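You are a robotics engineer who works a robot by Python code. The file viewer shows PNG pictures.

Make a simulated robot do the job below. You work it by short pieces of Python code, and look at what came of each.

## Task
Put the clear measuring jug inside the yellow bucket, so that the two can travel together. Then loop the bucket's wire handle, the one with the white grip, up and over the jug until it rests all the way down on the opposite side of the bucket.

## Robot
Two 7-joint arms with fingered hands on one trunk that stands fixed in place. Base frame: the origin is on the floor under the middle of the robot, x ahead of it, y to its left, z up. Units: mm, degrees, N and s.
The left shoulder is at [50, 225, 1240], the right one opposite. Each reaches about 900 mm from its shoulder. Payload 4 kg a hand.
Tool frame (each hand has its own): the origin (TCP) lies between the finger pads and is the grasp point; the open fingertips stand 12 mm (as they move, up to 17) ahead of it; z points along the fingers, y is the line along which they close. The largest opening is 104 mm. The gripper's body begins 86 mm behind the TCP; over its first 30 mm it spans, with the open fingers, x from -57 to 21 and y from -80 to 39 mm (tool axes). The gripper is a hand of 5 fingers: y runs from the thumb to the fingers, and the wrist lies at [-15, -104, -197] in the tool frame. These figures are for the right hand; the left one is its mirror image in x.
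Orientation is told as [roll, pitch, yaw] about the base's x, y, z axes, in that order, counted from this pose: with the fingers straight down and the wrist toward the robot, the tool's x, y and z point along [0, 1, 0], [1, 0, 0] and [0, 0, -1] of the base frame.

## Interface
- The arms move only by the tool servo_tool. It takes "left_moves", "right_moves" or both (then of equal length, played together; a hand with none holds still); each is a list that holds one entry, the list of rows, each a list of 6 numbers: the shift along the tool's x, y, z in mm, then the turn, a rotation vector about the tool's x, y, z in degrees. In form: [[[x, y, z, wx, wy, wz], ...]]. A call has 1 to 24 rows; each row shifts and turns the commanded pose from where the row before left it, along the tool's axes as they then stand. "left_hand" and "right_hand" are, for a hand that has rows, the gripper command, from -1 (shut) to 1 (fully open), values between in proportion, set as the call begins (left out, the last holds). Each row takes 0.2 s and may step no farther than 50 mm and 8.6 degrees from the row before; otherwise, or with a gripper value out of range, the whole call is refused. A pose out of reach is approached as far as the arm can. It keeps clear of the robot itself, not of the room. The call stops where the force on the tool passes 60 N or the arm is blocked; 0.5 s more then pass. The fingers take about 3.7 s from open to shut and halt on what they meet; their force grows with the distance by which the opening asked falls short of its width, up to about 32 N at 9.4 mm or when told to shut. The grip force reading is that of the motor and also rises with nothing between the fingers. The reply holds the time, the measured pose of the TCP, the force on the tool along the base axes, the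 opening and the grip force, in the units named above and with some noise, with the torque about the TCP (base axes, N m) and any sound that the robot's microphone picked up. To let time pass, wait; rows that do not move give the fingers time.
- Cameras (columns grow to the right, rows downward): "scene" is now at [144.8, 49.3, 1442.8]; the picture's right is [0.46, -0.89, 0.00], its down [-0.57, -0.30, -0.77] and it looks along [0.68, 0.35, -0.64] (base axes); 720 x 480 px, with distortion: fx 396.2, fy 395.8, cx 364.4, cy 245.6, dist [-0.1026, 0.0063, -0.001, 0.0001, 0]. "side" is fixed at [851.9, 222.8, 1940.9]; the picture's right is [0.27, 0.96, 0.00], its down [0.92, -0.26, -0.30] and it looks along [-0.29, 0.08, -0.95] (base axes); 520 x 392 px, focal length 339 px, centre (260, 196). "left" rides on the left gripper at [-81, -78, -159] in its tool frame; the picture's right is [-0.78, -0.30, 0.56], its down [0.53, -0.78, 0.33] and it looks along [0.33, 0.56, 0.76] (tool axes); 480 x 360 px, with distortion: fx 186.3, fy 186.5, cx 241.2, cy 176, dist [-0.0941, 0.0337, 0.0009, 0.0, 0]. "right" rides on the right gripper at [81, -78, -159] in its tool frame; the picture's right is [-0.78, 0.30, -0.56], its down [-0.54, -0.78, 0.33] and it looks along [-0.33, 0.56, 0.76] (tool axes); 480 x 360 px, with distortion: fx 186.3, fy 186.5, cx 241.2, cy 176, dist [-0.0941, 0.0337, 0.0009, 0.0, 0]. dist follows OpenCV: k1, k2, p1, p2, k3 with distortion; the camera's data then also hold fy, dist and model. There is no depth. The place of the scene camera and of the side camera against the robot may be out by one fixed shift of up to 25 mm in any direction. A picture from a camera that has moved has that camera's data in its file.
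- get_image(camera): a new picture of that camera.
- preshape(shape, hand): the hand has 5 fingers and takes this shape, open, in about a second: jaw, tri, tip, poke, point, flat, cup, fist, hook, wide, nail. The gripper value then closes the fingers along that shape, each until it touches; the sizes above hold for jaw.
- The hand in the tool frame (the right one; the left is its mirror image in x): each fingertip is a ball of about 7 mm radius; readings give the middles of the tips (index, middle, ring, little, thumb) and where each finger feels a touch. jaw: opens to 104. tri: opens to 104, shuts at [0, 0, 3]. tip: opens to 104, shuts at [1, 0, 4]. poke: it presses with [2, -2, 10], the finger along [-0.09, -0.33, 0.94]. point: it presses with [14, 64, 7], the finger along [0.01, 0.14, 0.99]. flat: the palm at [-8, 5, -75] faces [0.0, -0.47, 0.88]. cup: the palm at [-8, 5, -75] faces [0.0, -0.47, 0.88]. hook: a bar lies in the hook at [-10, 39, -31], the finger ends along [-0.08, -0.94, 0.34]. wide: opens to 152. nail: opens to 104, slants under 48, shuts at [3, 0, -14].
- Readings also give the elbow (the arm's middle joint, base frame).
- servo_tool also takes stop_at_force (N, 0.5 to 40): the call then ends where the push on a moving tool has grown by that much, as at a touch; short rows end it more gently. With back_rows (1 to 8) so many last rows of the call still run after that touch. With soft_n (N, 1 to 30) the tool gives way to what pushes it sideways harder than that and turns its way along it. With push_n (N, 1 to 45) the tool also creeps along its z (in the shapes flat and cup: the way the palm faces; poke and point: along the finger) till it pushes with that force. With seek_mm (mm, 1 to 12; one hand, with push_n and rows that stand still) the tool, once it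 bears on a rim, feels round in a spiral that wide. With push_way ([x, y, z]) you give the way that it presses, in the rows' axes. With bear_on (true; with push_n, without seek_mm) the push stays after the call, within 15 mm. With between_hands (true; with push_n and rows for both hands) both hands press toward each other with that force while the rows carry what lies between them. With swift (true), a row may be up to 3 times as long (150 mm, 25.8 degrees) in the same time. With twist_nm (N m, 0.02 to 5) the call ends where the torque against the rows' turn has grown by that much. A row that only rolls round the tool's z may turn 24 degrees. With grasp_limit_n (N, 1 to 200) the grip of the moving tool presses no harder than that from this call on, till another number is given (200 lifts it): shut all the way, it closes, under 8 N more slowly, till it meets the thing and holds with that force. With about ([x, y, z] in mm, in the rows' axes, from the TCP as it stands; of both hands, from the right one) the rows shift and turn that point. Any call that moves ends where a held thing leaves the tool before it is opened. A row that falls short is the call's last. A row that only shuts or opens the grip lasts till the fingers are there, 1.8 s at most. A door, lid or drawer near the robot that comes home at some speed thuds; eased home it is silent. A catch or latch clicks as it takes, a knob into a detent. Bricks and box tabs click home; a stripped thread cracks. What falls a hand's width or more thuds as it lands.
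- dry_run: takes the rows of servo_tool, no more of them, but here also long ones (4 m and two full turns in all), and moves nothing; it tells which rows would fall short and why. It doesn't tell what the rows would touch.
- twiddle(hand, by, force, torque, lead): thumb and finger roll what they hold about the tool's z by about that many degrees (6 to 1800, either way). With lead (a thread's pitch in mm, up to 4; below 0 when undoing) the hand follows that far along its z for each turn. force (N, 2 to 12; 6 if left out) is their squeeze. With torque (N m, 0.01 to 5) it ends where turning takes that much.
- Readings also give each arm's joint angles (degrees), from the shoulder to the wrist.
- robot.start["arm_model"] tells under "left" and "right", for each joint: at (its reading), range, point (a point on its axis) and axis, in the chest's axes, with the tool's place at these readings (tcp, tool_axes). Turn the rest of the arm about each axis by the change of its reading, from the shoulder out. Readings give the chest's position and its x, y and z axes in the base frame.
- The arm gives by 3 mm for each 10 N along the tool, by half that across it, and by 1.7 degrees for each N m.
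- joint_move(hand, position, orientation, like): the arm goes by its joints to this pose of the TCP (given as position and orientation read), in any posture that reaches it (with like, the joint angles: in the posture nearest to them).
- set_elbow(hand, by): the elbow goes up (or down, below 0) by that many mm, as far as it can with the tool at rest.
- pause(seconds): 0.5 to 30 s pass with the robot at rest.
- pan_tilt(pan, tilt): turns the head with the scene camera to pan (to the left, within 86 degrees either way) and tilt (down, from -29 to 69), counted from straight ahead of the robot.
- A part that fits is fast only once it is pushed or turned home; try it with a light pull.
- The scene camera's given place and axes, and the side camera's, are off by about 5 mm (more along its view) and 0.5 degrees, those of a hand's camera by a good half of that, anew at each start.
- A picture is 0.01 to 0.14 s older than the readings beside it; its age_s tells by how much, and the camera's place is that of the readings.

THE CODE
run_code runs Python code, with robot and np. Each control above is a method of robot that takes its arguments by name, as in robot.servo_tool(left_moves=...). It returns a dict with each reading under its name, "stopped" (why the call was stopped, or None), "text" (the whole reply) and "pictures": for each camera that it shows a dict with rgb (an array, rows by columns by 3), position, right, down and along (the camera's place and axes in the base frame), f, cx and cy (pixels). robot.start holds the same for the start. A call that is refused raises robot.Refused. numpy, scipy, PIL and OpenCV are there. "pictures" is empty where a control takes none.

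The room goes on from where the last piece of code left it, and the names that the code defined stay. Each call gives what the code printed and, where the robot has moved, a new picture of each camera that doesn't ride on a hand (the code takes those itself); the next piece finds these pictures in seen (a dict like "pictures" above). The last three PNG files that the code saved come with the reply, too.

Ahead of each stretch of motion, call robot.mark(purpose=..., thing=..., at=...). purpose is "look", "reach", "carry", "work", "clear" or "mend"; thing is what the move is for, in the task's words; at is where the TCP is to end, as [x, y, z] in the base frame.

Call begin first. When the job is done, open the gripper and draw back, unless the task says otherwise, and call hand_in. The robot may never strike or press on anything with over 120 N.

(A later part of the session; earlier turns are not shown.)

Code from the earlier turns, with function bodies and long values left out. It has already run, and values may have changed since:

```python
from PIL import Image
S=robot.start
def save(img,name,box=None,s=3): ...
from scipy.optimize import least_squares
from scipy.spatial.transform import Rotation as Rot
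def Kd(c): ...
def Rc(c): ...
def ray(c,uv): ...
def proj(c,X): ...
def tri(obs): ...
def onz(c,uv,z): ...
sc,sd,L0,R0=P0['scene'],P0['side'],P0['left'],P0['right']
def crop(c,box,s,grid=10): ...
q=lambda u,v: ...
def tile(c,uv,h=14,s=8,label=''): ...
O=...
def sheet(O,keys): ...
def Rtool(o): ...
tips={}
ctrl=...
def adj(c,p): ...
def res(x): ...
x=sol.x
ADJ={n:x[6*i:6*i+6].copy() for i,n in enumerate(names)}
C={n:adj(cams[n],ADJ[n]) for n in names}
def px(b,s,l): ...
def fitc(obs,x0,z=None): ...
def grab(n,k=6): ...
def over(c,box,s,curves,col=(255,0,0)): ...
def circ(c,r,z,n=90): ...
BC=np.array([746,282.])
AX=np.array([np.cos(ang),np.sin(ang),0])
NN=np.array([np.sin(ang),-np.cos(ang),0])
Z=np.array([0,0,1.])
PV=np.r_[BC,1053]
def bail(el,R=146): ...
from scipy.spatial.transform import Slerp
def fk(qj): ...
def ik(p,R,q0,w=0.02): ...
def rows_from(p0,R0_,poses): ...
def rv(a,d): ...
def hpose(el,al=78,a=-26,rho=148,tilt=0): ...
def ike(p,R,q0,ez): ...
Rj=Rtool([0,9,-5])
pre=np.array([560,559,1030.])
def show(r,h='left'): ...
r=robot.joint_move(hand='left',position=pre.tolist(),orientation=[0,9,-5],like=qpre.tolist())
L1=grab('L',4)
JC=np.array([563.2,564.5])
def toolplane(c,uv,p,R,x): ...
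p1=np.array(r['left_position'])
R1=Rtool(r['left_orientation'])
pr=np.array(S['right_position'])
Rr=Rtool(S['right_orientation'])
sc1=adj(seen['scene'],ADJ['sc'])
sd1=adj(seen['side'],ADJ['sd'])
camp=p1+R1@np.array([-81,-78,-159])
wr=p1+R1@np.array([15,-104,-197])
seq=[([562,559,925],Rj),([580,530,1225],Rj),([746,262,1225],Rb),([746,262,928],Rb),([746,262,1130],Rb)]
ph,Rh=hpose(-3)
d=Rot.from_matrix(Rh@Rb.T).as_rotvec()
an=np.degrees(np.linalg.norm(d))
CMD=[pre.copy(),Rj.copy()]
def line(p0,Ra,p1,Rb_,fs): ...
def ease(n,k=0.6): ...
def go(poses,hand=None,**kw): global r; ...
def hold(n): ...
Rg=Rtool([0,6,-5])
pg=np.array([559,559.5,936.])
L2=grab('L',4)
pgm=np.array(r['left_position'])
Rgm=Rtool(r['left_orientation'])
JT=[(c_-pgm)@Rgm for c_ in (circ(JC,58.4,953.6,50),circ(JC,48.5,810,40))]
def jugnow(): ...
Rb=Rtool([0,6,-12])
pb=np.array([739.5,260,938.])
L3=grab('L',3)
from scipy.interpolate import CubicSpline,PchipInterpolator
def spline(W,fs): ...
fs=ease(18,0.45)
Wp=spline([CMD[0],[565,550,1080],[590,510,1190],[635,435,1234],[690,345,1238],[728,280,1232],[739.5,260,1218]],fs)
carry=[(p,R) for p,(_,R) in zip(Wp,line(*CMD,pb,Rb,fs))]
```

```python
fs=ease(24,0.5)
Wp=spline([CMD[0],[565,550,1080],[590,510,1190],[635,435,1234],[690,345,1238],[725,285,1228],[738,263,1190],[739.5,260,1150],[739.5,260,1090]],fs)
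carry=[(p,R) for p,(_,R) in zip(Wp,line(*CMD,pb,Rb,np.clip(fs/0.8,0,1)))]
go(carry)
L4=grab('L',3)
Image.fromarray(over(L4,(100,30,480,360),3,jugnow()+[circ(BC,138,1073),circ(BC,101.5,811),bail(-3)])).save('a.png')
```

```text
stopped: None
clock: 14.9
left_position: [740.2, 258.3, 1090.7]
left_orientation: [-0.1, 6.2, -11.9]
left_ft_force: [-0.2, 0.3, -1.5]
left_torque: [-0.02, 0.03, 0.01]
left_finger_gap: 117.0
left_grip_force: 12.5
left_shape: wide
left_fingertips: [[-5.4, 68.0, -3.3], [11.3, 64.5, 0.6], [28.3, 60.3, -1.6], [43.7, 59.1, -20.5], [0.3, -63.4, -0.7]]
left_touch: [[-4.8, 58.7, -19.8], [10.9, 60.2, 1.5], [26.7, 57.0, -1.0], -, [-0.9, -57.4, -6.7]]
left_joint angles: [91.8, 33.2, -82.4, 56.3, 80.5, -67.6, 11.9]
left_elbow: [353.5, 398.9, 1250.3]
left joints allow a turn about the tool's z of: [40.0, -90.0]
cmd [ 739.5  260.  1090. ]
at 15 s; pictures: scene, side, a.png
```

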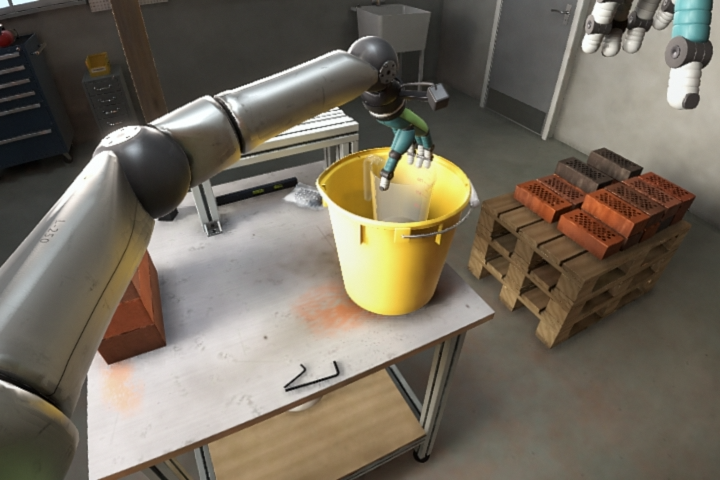

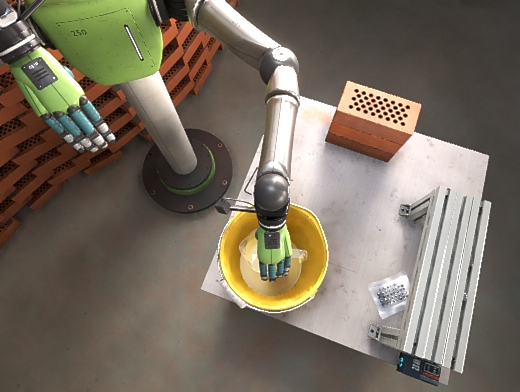

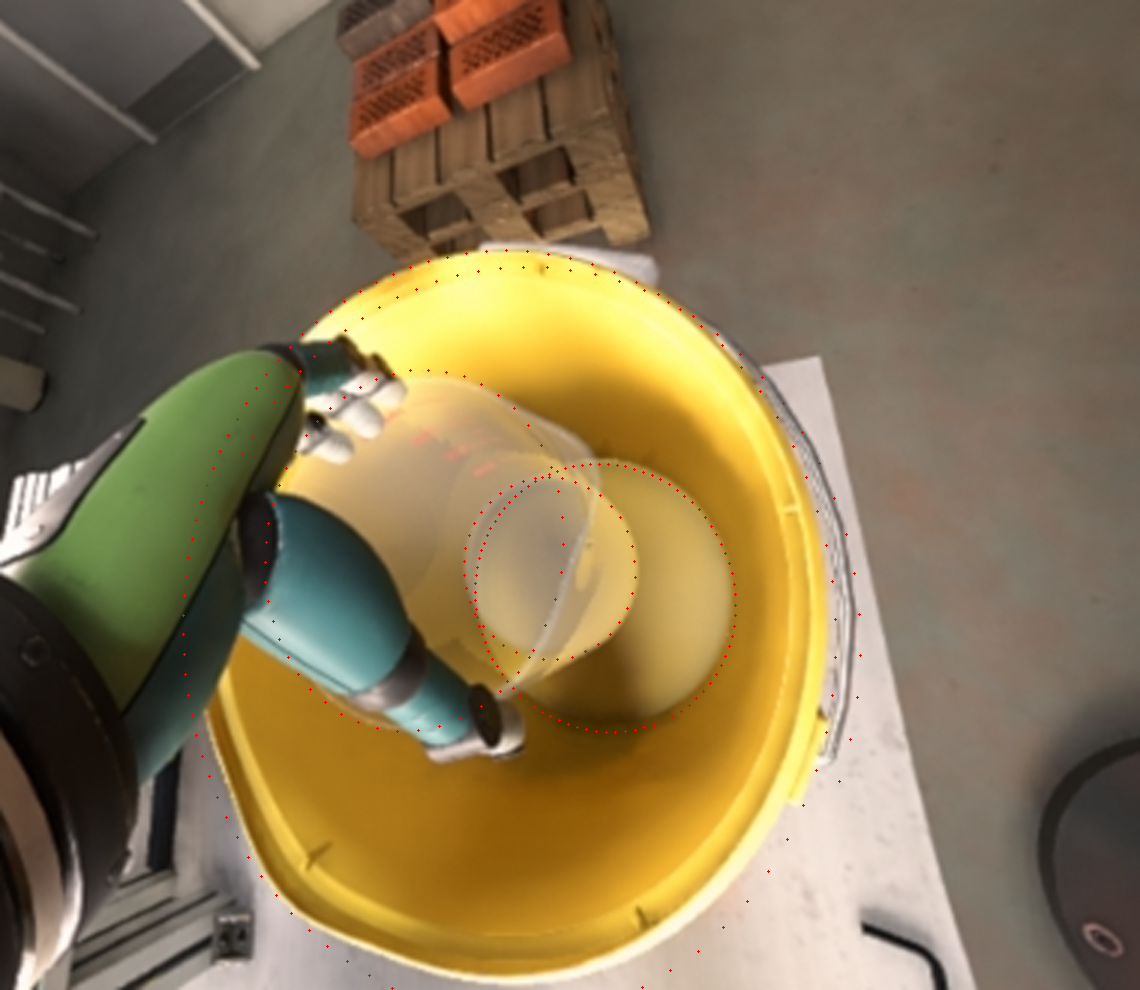

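```python
pb=np.array([740.,262,938.])
go(line(*CMD,pb+[0,0,9],Rb,ease(8)))
if not r['stopped'] and r['left_ft_force'][2]<0.8:
    go(line(*CMD,pb+[0,0,-7],Rb,np.arange(1,9)/8),stop_at_force=2.0)
L5=grab('L',3)
Image.fromarray(over(L5,(100,30,480,360),3,jugnow()+[circ(BC,101.5,811)])).save('a.png')
```

```text
stopped: None
clock: 16.9
left_position: [740.3, 263.8, 944.2]
left_orientation: [-0.1, 6.2, -11.9]
left_ft_force: [0.2, 0.2, -2.3]
left_torque: [-0.03, -0.01, 0.04]
left_finger_gap: 117.8
left_grip_force: 11.1
left_shape: wide
left_fingertips: [[-6.0, 66.7, -3.0], [11.3, 64.5, 0.6], [28.3, 60.3, -1.6], [43.7, 59.1, -20.5], [0.3, -63.4, -0.7]]
left_touch: [[-5.1, 58.7, -20.1], [10.5, 59.9, 1.5], [26.4, 57.3, -0.6], -, [0.2, -57.8, -7.1]]
left_joint angles: [79.3, 33.0, -84.2, 54.9, 76.6, -54.4, 12.1]
left_elbow: [349.3, 398.5, 1186.2]
left joints allow a turn about the tool's z of: [40.0, -80.0]
cmd [740. 262. 947.]
stopped: stopped in row 5 (left hand): the force on the tool changed by as much as was asked; the commanded pose now lies on the row's line, as far along as the tool got
clock: 18.4
left_position: [739.9, 262.4, 942.2]
left_orientation: [0.0, 6.2, -11.9]
left_ft_force: [0.1, 0.8, 0.5]
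left_torque: [0.06, -0.02, -0.03]
left_finger_gap: 117.8
left_grip_force: 12.3
left_shape: wide
left_fingertips: [[-6.0, 66.7, -3.0], [11.3, 64.5, 0.6], [28.3, 60.3, -1.6], [43.7, 59.1, -20.5], [0.3, -63.4, -0.7]]
left_touch: [[-4.9, 59.2, -19.3], [11.9, 60.2, 0.4], [25.7, 56.8, -0.2], -, [-0.1, -57.6, -6.7]]
left_joint angles: [78.9, 33.0, -84.2, 55.0, 76.3, -54.1, 12.3]
left_elbow: [349.0, 401.2, 1183.5]
left joints allow a turn about the tool's z of: [40.0, -80.0]
stopped in row 5 (left hand): the force on the tool changed by as much as was asked; the commanded pose now lies on the row's line, as far along as the tool got
cmd [739.9 262.4 942.2]
at 18 s; pictures: scene, side, a.png
```

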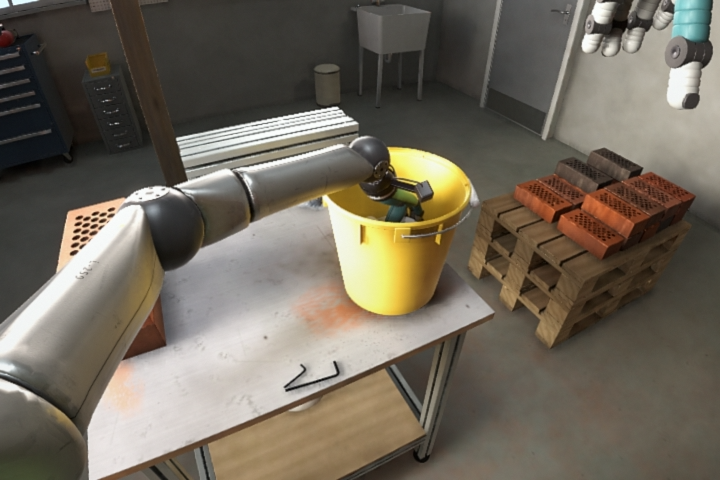

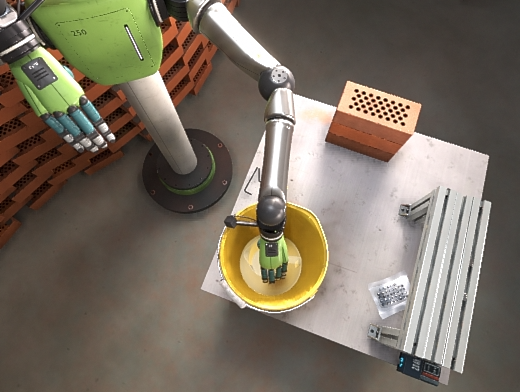

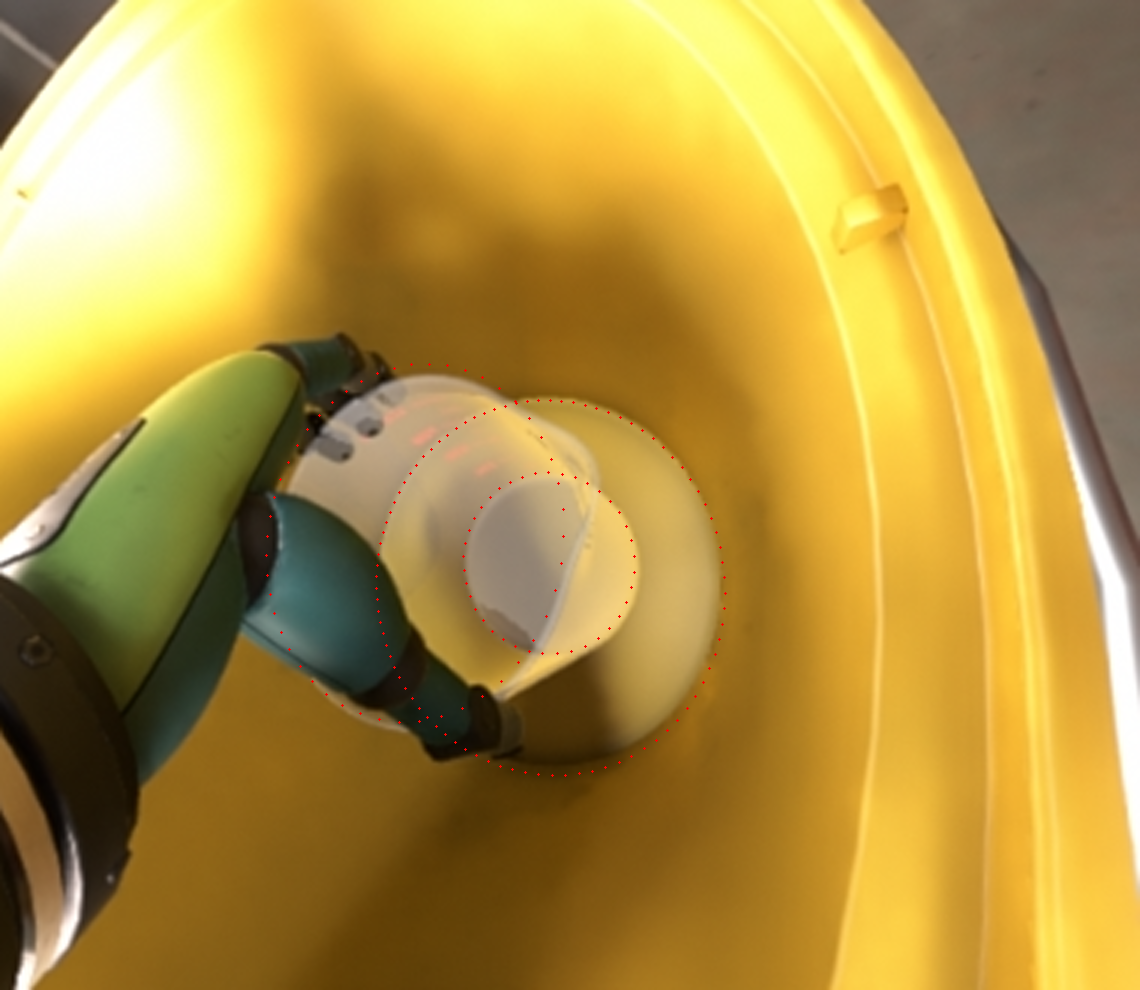

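```python
up=np.array([738,258,1115.])
robot.mark(purpose='clear',thing='clear measuring jug',at=up.tolist())
go(hold(3)+line(*CMD,up,Rb,ease(8,0.8)),hand=0.82)
L6=grab('L',4);SD6=grab('sd',4);SC6=grab('sc',4)
Image.fromarray(over(L6,(100,30,480,360),3,[circ(BC,138,1073),circ(BC,101.5,811),bail(-3)])).save('a.png')
Image.fromarray(over(SD6,(208,190,340,322),8,[circ(BC,138,1073),bail(-3)])).save('b.png')
```

```text
stopped: None
clock: 21.8
left_position: [736.9, 258.5, 1114.7]
left_orientation: [0.0, 6.2, -11.9]
left_ft_force: [0.2, -0.3, 0.5]
left_torque: [-0.02, 0.03, 0.05]
left_finger_gap: 137.9
left_grip_force: 0.0
left_shape: wide
left_fingertips: [[-5.8, 76.2, -8.3], [11.4, 75.6, -7.4], [27.5, 77.2, -11.1], [44.3, 70.9, -30.2], [-0.1, -76.6, -8.6]]
left_joint angles: [93.3, 33.0, -80.3, 56.3, 79.8, -70.7, 11.7]
left_elbow: [354.5, 398.8, 1260.7]
left joints allow a turn about the tool's z of: [40.0, -90.0]
cmd [ 738.  258. 1115.]
at 22 s; pictures: scene, side, a.png, b.png
```

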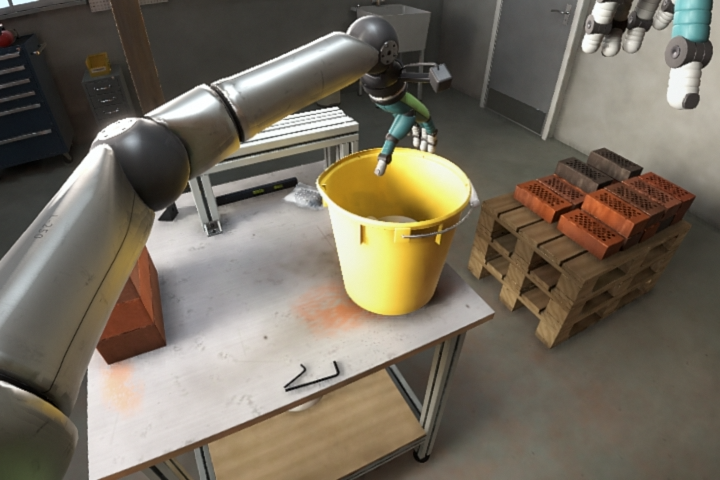

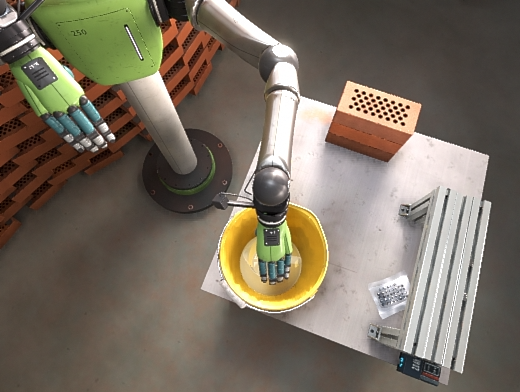

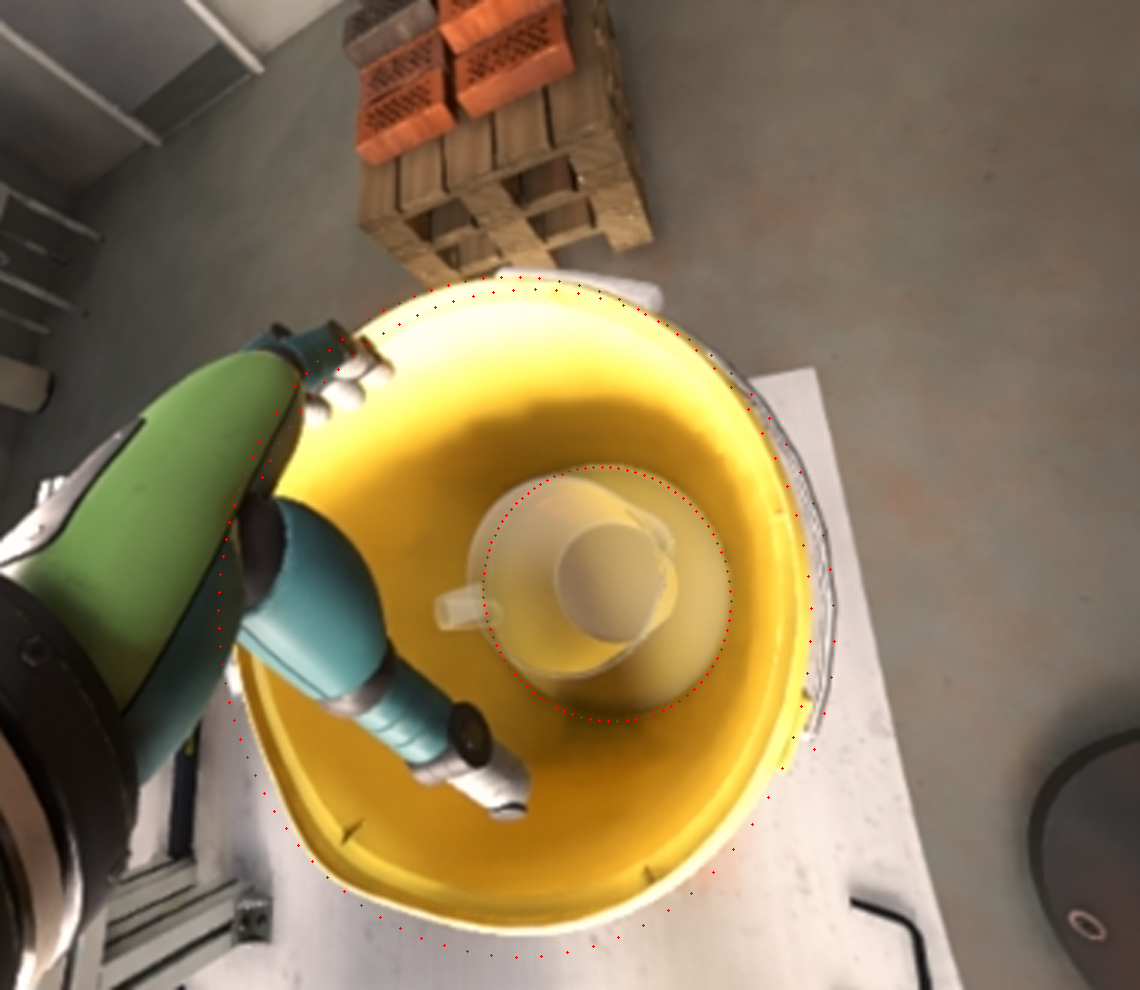

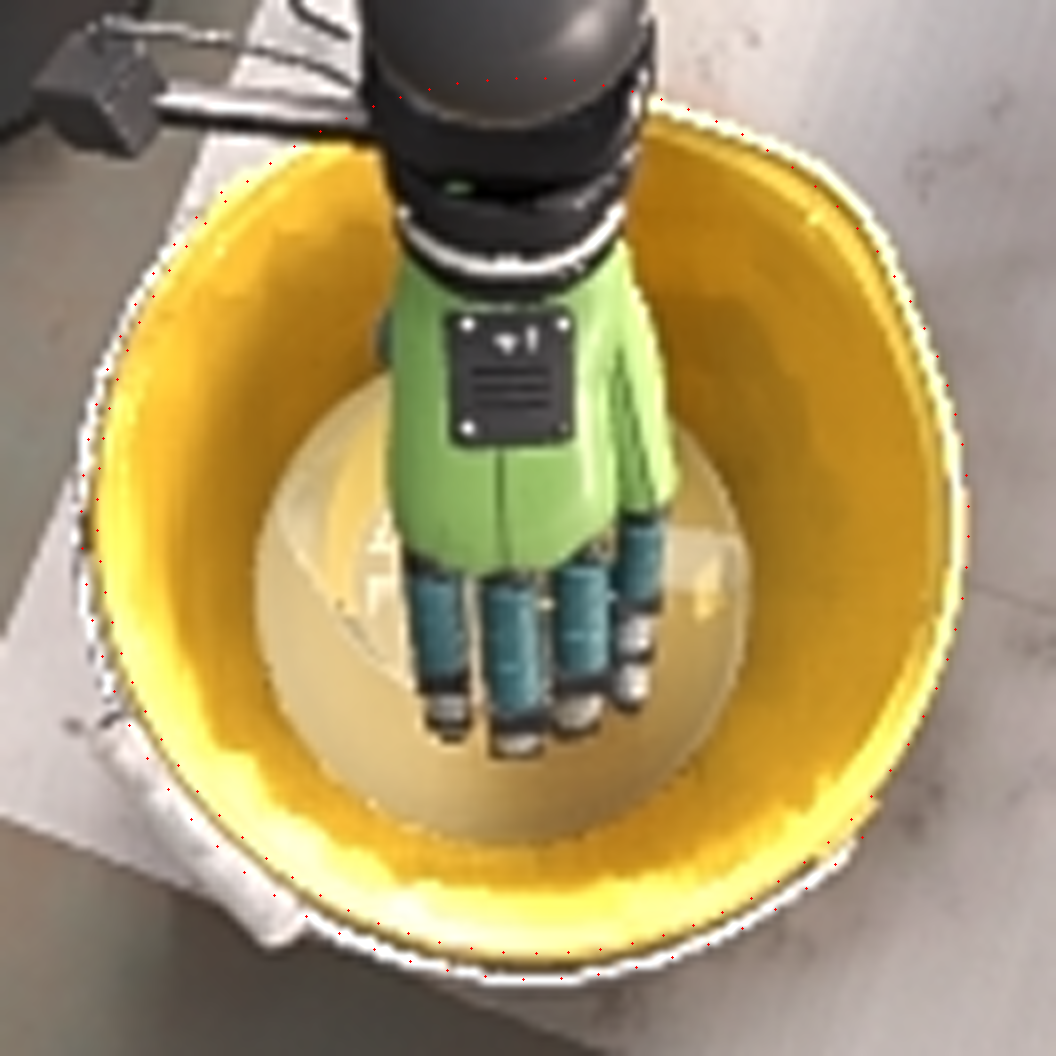

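```python
HP={'thumb':([0,-45,2],8),'tIP':([0,-45,-20],10),'tMCP':([-3,-40,-55],14),'tCMC':([-5,-25,-85],20),'idx':([-6,45,3],8),'iPIP':([-9,48,-40],10),'iMCP':([-10,30,-75],12),'little':([43,57,-19],8),'ring':([28,60,0],8),'flange':([15,-71,-153],36),'wrist':([15,-104,-197],38),'cam':([-85,-85,-168],20)}
def dbucket(X):
    rr=np.linalg.norm(X[:2]-BC);a=np.array([101,808.]);b=np.array([138,1074.]);p=np.array([rr,X[2]])
    t=np.clip((p-a)@(b-a)/((b-a)@(b-a)),0,1);return np.linalg.norm(p-a-t*(b-a))
def clear(poses):
    return {k:round(min(dbucket(p+R@np.array(v)) for p,R in poses)-rad) for k,(v,rad) in HP.items()}
ph,Rh=hpose(-3,al=78,a=-28,rho=147,tilt=5)
ppre=ph-42*Rh[:,2]+6*NN
fs=ease(24,0.4)
Wp=spline([CMD[0],[735,210,1138],[728,150,1132],[730,105,1095],[742,98,1058],ppre],fs)
swing=[(p,R) for p,(_,R) in zip(Wp,line(*CMD,ppre,Rh,fs))]
rw=np.array(rows_from(*CMD,swing));print(ppre,np.linalg.norm(rw[:,3:],axis=1).max())
print(clear(swing))
qj=np.array(r['left_joint angles']);m=1e9
for p,R in swing:
    qj,e=ik(p,R,qj);P=fk(qj)[2]
    X=np.vstack([np.linspace(P[3],P[5],8),p+R@np.array(HP['cam'][0])])
    m=min(m,np.linalg.norm(X[:,None]-tips['right'][None],axis=2).min())
print('to right hand',m)
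arc=[hpose(el,78,-28,147,5+20*(el+3)/186) for el in np.linspace(-3,183,12)]
print(clear(arc))
print(robot.dry_run(left_moves=[rows_from(*CMD,swing[1::2]+arc)])['text'])
```

```text
[ 763.24  107.24 1044.09] 8.544341045141403
{'thumb': 37, 'tIP': 47, 'tMCP': 63, 'tCMC': 77, 'idx': 20, 'iPIP': 52, 'iMCP': 75, 'little': 50, 'ring': 27, 'flange': 136, 'wrist': 181, 'cam': 135}
to right hand 112.66796590202462
{'thumb': 15, 'tIP': 20, 'tMCP': 30, 'tCMC': 40, 'idx': 1, 'iPIP': 7, 'iMCP': 25, 'little': 46, 'ring': 31, 'flange': 98, 'wrist': 143, 'cam': 97}
every row is in reach
left fingertips at the last pose, as now bent (base frame): [[658.0, 364.0, 1113.0], [655.0, 380.0, 1119.0], [647.0, 392.0, 1126.0], [624.0, 404.0, 1128.0], [629.0, 419.0, 974.0]]
at 22 s; pictures: scene, side
```

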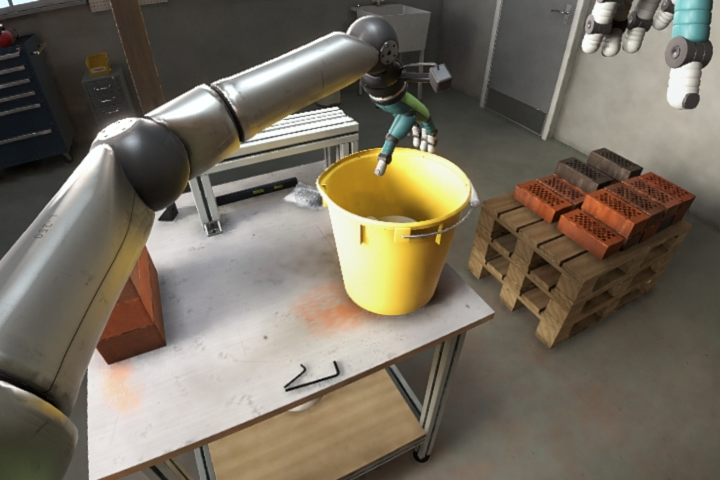

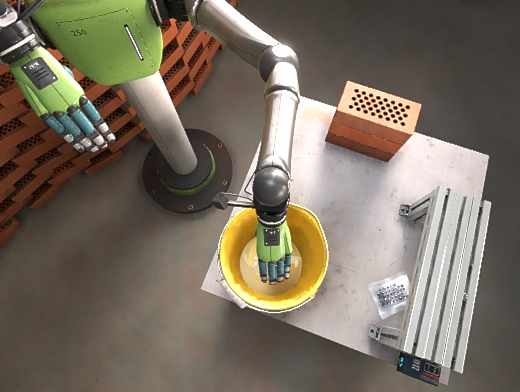

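```python
robot.mark(purpose='reach',thing="bucket's wire handle with the white grip",at=ph.round(1).tolist())
r=robot.preshape(shape='tri',hand='left');print(r['left_fingertips'])
go(swing,hand=-0.1)
L7=grab('L',6);SD7=grab('sd',4);SC7=grab('sc',4)
def gripc(el,rho=147,rad=9.5):
    e=np.radians(el);rr=np.cos(e)*NN+np.sin(e)*Z;t=np.linspace(0,2*np.pi,16)[:,None]
    return np.vstack([PV+rho*rr+a*AX+rad*(np.cos(t)*NN+np.sin(t)*Z) for a in(-41,41)])
def tipsnow(): return np.array(r['left_position'])+np.array(r['left_fingertips'])@Rtool(r['left_orientation']).T
Image.fromarray(over(L7,(0,0,480,360),3,[circ(BC,138,1073),bail(-3),gripc(-3),tipsnow()])).save('a.png')
Image.fromarray(over(SD7,(150,210,290,330),8,[gripc(-3),tipsnow()])).save('b.png')
Image.fromarray(over(SC7,(390,100,620,280),5,[gripc(-3),tipsnow()])).save('c.png')
```

```text
[[-9.0, 58.5, 2.7], [8.6, 59.3, 3.8], [26.1, -7.0, -51.1], [36.3, -9.2, -55.5], [-1.9, -59.7, 1.5]]
stopped: None
clock: 28.1
left_position: [762.4, 106.8, 1042.7]
left_orientation: [-103.1, 82.0, 117.5]
left_ft_force: [-0.1, -0.4, 0.0]
left_torque: [0.02, -0.02, 0.0]
left_finger_gap: 46.7
left_grip_force: 0.0
left_shape: tri
left_fingertips: [[-8.8, 31.7, 4.3], [9.1, 29.5, 3.7], [25.2, -7.6, -55.1], [36.6, -8.5, -62.3], [-0.3, -30.5, 3.0]]
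left_joint angles: [82.4, -4.0, -96.1, 43.1, 33.8, -87.8, -89.6]
left_elbow: [393.5, 181.3, 1190.6]
left joints allow a turn about the tool's z of: [20.0, -190.0]
cmd [ 763.24  107.24 1044.09]
at 28 s; pictures: scene, side, a.png, b.png, c.png
```

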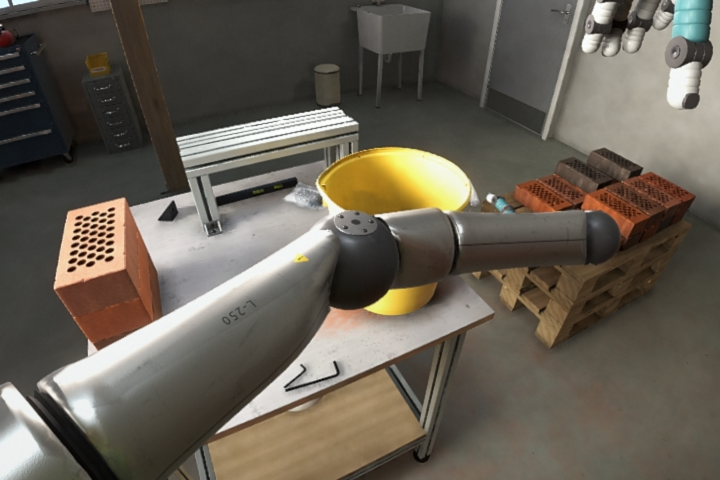

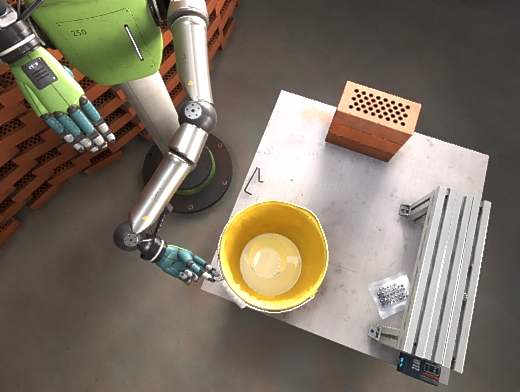

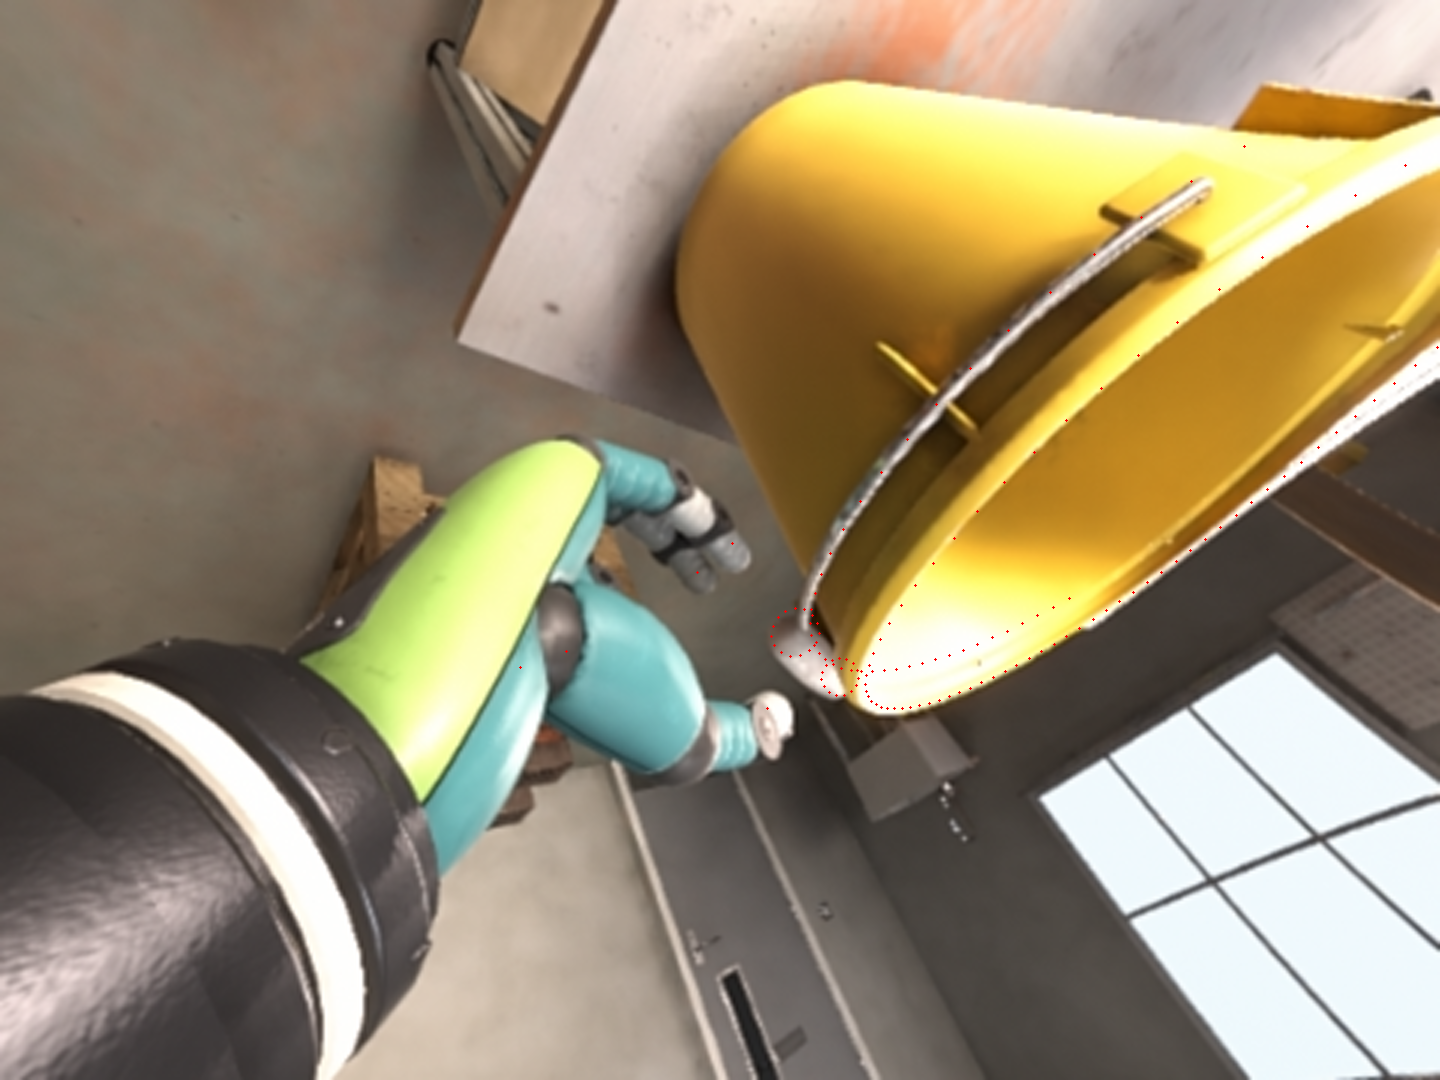

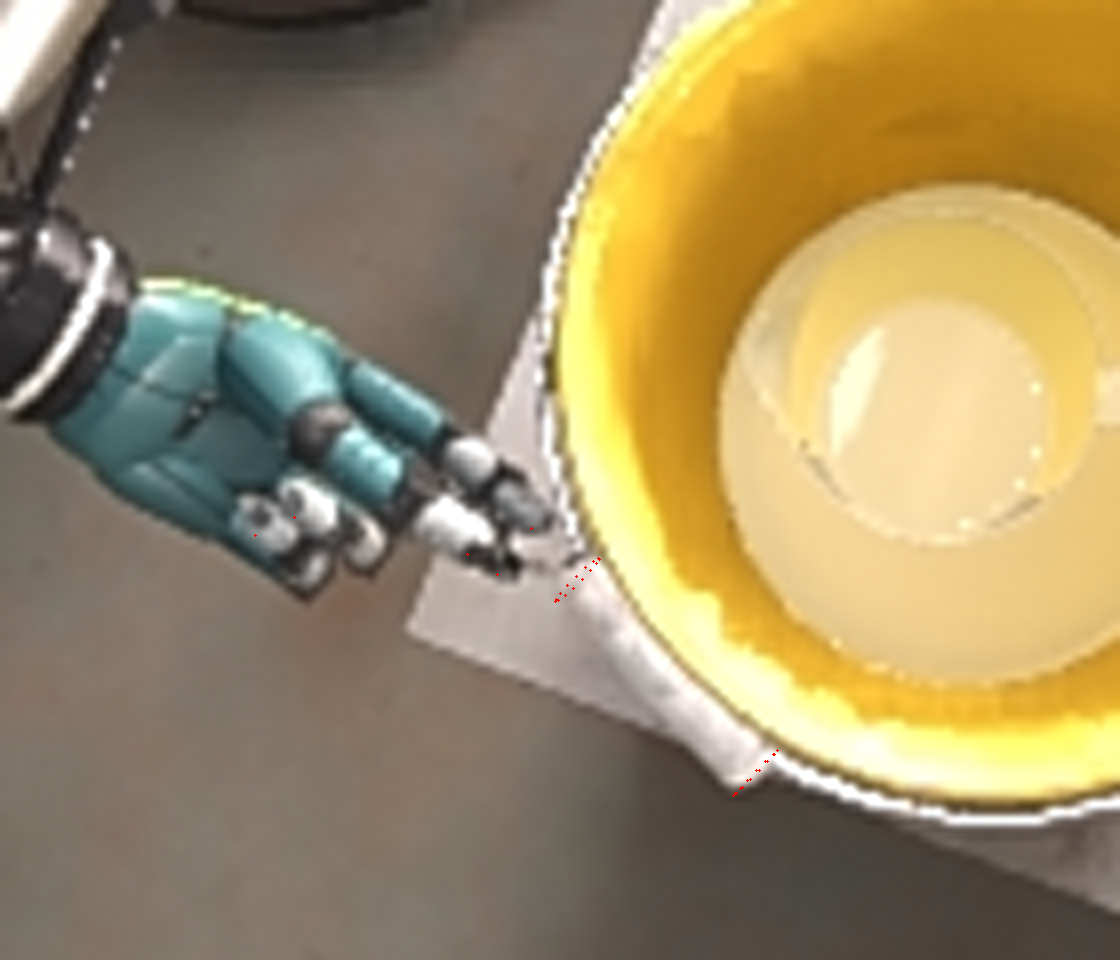

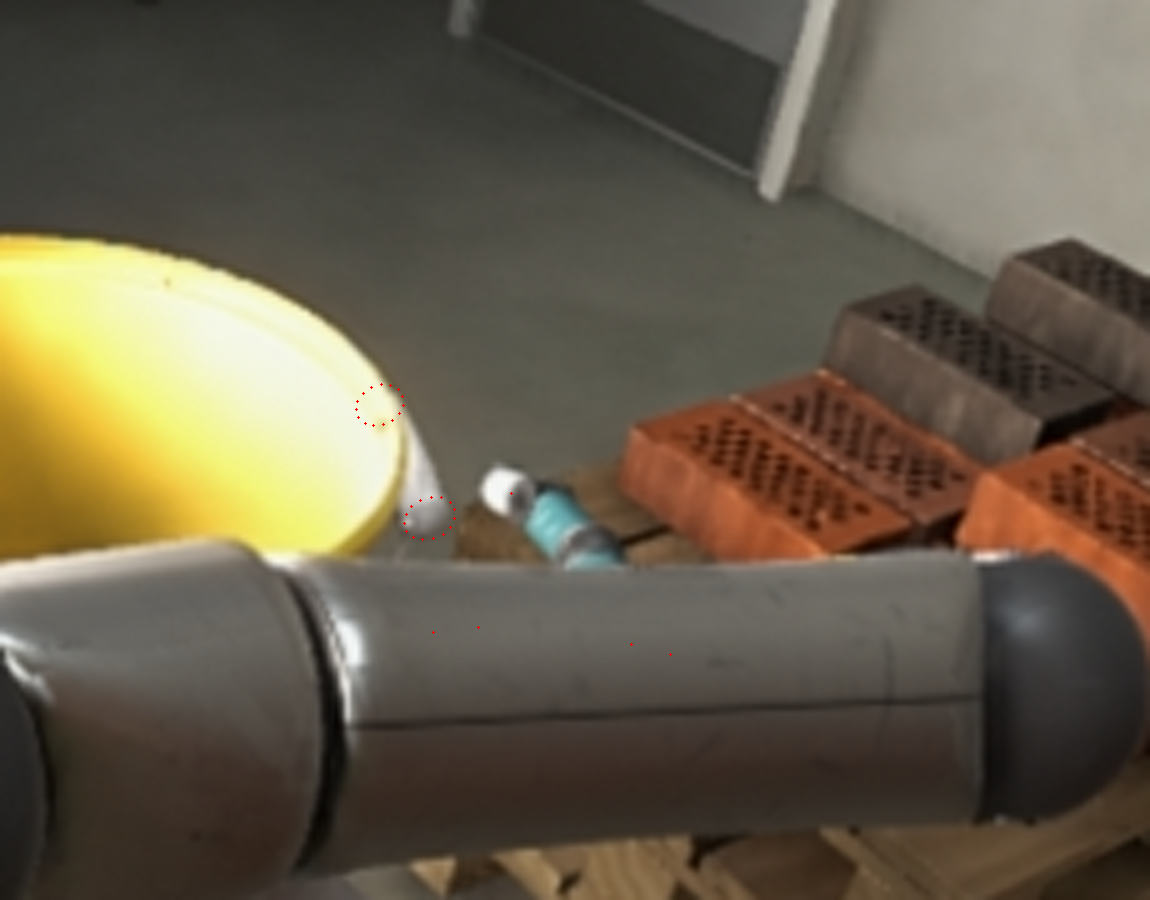

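```python
LV={'L0':L0,'L1':L1,'L2':L2,'L3':L3,'L4':L4,'L6':L6,'L7':L7}
b46=lambda l:px((100,30),3,l);b7=lambda l:px((0,0),3,l);bsd=lambda l:px((208,190),8,l);bsc=lambda l:px((305,135),7,l)
O2={k:{('L0' if n=='L' else n):uv for n,uv in v.items()} for k,v in O.items()}
O2['A'].update(L7=b7([(459,343)])[0],L6=b46([(815,367)])[0],L4=b46([(820,356)])[0])
O2['spot2'].update(L7=b7([(552,307)])[0])
O2['key'].update(L6=b46([(912,920)])[0],L4=b46([(928,950)])[0])
O2['piv'].update(L7=b7([(1205,186)])[0],L6=b46([(809,736)])[0],L4=b46([(829,761)])[0])
O2['spot'].update(L1=px((160,90),4,[(872,486)])[0],L2=px((160,110),4,[(921,407)])[0],L3=px((160,110),4,[(907,412)])[0])
O2['brick'].update(L1=px((160,90),4,[(714,906)])[0])
t7=tipsnow()
ctrl2=[(n,X,uv,2.) for n,X,uv in ctrl]+[('L7',t7[0],b7([(733,555)])[0],1.5),('L7',t7[1],b7([(700,577)])[0],1.5),('L7',t7[4],b7([(776,717)])[0],1.5),('sc',t7[4],px((390,100),5,[(502,485)])[0],1.2)]
WIRE={'L7':b7([(1150,222),(1050,298),(960,385),(890,462),(835,535),(812,580)]),'L6':b46([(824,680),(831,600),(815,510),(770,415),(722,357)]),
'sd':bsd([(750,922),(650,965),(530,982),(400,962),(320,925),(83,530),(100,385),(160,270)]),'sc':bsc([(850,702),(1000,662),(1100,600),(1150,545)])}
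RIM={'L6':b46([(520,277),(600,290),(680,331),(760,422),(808,560),(810,640),(750,803),(650,895),(530,937),(440,921),(400,310)]),
'sd':bsd([(520,84),(400,106),(280,168),(130,335),(94,520),(125,690),(330,915),(530,960),(700,932),(915,725),(968,540)]),
'sc':bsc([(600,82),(800,100),(1000,185),(1120,283),(1165,380),(400,110)]),'L7':b7([(843,665),(880,716),(960,697),(1060,638)])}
vn=['sc','sd','R']+list(LV);ks2=list(O2)
def cam_adj_L(c,p):
    R=Rc(c).T;return adj(c,np.r_[R@p[:3],R@p[3:]])
def unpack(x):
    D={'sc':adj(sc,x[0:6]),'sd':adj(sd,x[6:12]),'R':adj(R0,x[12:18])}
    for i,n in enumerate(LV): D[n]=adj(cam_adj_L(LV[n],x[18:24]),x[24+6*i:30+6*i])
    return D,x[66:79],x[79:].reshape(-1,3)
def raydist(c,uv,curve):
    o,v=ray(c,uv);Y=curve-o;Y=Y-np.outer(Y@v,v);a,b=Y[:-1],np.diff(Y,axis=0)
    t=np.clip(-(a*b).sum(1)/(b*b).sum(1),0,1);return np.linalg.norm(a+t[:,None]*b,axis=1).min()
def res2(x):
    D,g,X=unpack(x);zt,cx,cy,an_,zp,A_,Rw,el,Rr_,zr,rho,hl,mr=g;r_=[]
    r_+=list(x[0:3]/15)+list(x[3:6]/.5)+list(x[6:9]/15)+list(x[9:12]/.5)+list(x[12:15]/3)+list(x[15:18]/.3)+list(x[18:21]/3)+list(x[21:24]/.3)
    r_+=list((x[24:66].reshape(-1,6)/[.6,.6,.6,.12,.12,.12]).ravel())
    for j,k in enumerate(ks2):
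        for n,uv in O2[k].items(): r_+=list((proj(D[n],X[j])[0]-uv)/(1.2 if k=='piv' and n in('L7','L4','L6') else .45))
        if k!='piv': r_.append((X[j,2]-zt-(2 if 'key' in k else 0))/.5)
    for n,Y,uv,s_ in ctrl2: r_+=list((proj(D[n],Y)[0]-uv)/s_)
    a=np.radians(an_);ax=np.array([np.cos(a),np.sin(a),0]);nn=np.array([np.sin(a),-np.cos(a),0]);pv=np.array([cx,cy,zp]);rr=np.cos(np.radians(el))*nn+np.sin(np.radians(el))*Z
    r_+=list((X[ks2.index('piv')]-(pv-A_*ax))/.5)
    r_+=list((proj(D['sd'],pv+A_*ax)[0]-bsd([(848,848)])[0])/.8)
    t=np.linspace(0,np.pi,80)[:,None];w=pv+A_*np.cos(t)*ax+Rw*np.sin(t)*rr
    for n,l in WIRE.items(): r_+=[raydist(D[n],uv,w)/1. for uv in l]
    cr=circ((cx,cy),Rr_,zr,200)
    for n,l in RIM.items(): r_+=[(raydist(D[n],uv,cr)-mr)/1. for uv in l]
    r_.append((mr-4)/.5)
    for n,uv,sg in [('sc',bsc([(1192,478)])[0],-1),('sd',bsd([(115,733)])[0],-1),('L7',b7([(794,636)])[0],-1),('R',px((125,60),9,[(812,745)])[0],-1),('sd',bsd([(290,928)])[0],1)]:
        r_+=list((proj(D[n],pv+rho*rr+sg*hl*ax)[0]-uv)/.7)
    return np.array(r_)
x0=np.r_[ADJ['sc'],ADJ['sd'],ADJ['R'],np.zeros(48),[808,747,281,28.8,1053,145,147,-3,132,1070,147,41,4],x[25:]]
s2=least_squares(res2,x0,loss='soft_l1',max_nfev=25,x_scale='jac')
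D2,g,X2=unpack(s2.x);print(s2.cost,len(s2.fun));print(s2.x[:66].reshape(-1,6))
print(dict(zip('zt cx cy ang zp A Rw el Rr zr rho hl mr'.split(),g.round(2))));print(s2.fun[-90:].round(1))
save(L7['rgb'],'a.png',(215,150,320,250),10)
```

```text
42.250757624179236 256
[[  1.84 -10.12   4.6   -0.08  -0.36  -0.51]
 [  1.03 -12.86  -1.55   0.11  -0.37  -0.02]
 [  0.01   0.23   0.35  -0.12  -0.04  -0.17]
 [ -1.19  -2.52  -4.14   0.05  -0.12   0.36]
 [  0.01  -0.04  -0.08  -0.14  -0.01   0.01]
 [  0.35  -0.06  -0.04  -0.02  -0.14  -0.04]
 [ -0.42   0.19  -0.03   0.04   0.09  -0.01]
 [ -0.02   0.23  -0.03   0.06   0.01  -0.  ]
 [ -0.19  -0.05   0.09  -0.     0.17   0.06]
 [  0.13   0.03   0.13   0.11  -0.07  -0.01]
 [ -0.31   0.2   -0.14  -0.02   0.1    0.03]]
{'zt': np.float64(804.91), 'cx': np.float64(750.23), 'cy': np.float64(278.54), 'ang': np.float64(28.07), 'zp': np.float64(1051.01), 'A': np.float64(145.93), 'Rw': np.float64(145.55), 'el': np.float64(-2.88), 'Rr': np.float64(135.05), 'zr': np.float64(1067.21), 'rho': np.float64(143.94), 'hl': np.float64(41.16), 'mr': np.float64(4.19)}
[ 0.3 -0.5  0.1 -1.4  1.1 -0.2  0.2 -0.3 -0.4 -0.3  0.3  0.6 -0.6  0.3  0.6 -1.  -0.7 -0.   1.  -0.2 -0.3  0.   0.5 -0.3  0.   0.2  0.4  0.2  0.7  0.8  0.2
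  0.2  0.   0.3  1.4  0.7  0.3  0.   0.1  0.8  0.8  0.8  0.2  0.1  0.   0.7  0.2 -0.1 -0.1  0.1 -0.3 -0.2 -0.1 -1.  -1.3  1.1  0.8 -1.7  0.6 -0.8 -2.   0.8
 -0.5  0.6  0.9 -0.6  1.  -0.6  1.5  1.3  1.7 -2.4 -2.2  0.1 -0.3  1.1  1.3  1.8 -0.8  0.4 -0.9  0.8  0.1 -0.1 -0.4  0.5  0.3 -0.2  0.2 -0.2]
at 28 s; pictures: a.png
```

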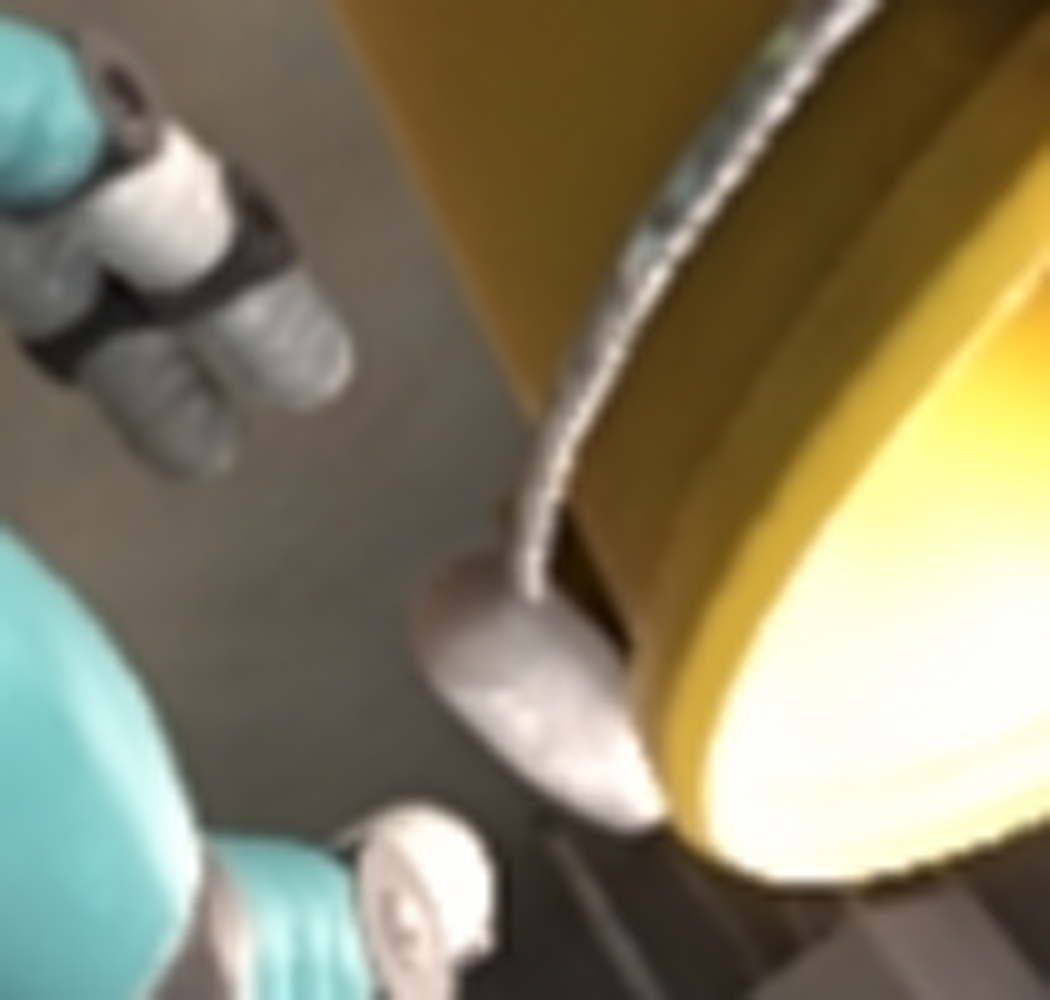

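```python
BC=g[1:3].copy();ang=np.radians(g[3]);AX=np.array([np.cos(ang),np.sin(ang),0]);NN=np.array([np.sin(ang),-np.cos(ang),0]);PV=np.r_[BC,g[4]]
ADJ['sc']=s2.x[0:6].copy();ADJ['sd']=s2.x[6:12].copy();ADJ['R']=s2.x[12:18].copy();LADJ=s2.x[18:24].copy()
def grabL(k=4): return cam_adj_L(grab('L',k),LADJ)
def grabR(k=4): return adj(grab('R',k),ADJ['R'])
ph,Rh=hpose(-2.9,al=78,a=-30,rho=145.3,tilt=4)
robot.mark(purpose='reach',thing="bucket's wire handle with the white grip",at=ph.round(1).tolist())
go(line(*CMD,ph,Rh,ease(6,0.8)),hand=-0.25)
if not r['stopped'] and np.linalg.norm(r['left_ft_force'])<3:
    go(hold(1),hand=-1,grasp_limit_n=5)
L8=grabL();SD8=grab('sd',4)
Image.fromarray(over(L8,(200,130,340,270),7,[gripc(-2.9,145),tipsnow()])).save('a.png')
Image.fromarray(over(SD8,(170,190,340,330),6,[gripc(-2.9,145),tipsnow(),circ(BC,139,1068)])).save('b.png')
```

```text
stopped: None
clock: 29.8
left_position: [791.5, 135.9, 1042.1]
left_orientation: [-103.4, 83.0, 116.5]
left_ft_force: [0.8, -0.7, 0.7]
left_torque: [0.02, 0.02, 0.01]
left_finger_gap: 38.2
left_grip_force: 0.0
left_shape: tri
left_fingertips: [[-7.9, 26.5, 4.4], [8.4, 26.0, 4.0], [25.2, -7.6, -55.1], [36.6, -8.5, -62.3], [0.4, -27.2, 2.8]]
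left_touch: [[-12.7, 28.4, 8.6], -, -, -, -]
left_joint angles: [82.2, -3.8, -95.3, 36.2, 33.6, -80.9, -93.5]
left_elbow: [392.9, 178.7, 1193.6]
left joints allow a turn about the tool's z of: [10.0, -180.0]
cmd [ 792.04  136.38 1043.66]
stopped: None
clock: 31.7
left_position: [791.5, 136.1, 1041.8]
left_orientation: [-103.3, 83.0, 116.5]
left_ft_force: [0.4, -0.1, -0.2]
left_mean force: [0.14, 0.13, -0.01]
left_torque: [0.0, -0.02, -0.01]
left_finger_gap: 8.2
left_grip_force: 2.7
left_shape: tri
left_fingertips: [[-9.2, 12.5, 5.4], [9.3, 6.3, 2.8], [25.1, -6.9, -60.3], [36.4, -8.2, -66.2], [0.1, -14.3, 2.5]]
left_touch: [[-8.1, 8.8, 4.7], -, -, -, [-2.4, -7.7, 2.2]]
left_joint angles: [82.2, -3.7, -95.3, 36.3, 33.6, -80.9, -93.5]
left_elbow: [393.9, 181.7, 1190.9]
left joints allow a turn about the tool's z of: [10.0, -180.0]
cmd [ 792.04  136.38 1043.66]
at 32 s; pictures: scene, side, a.png, b.png
```

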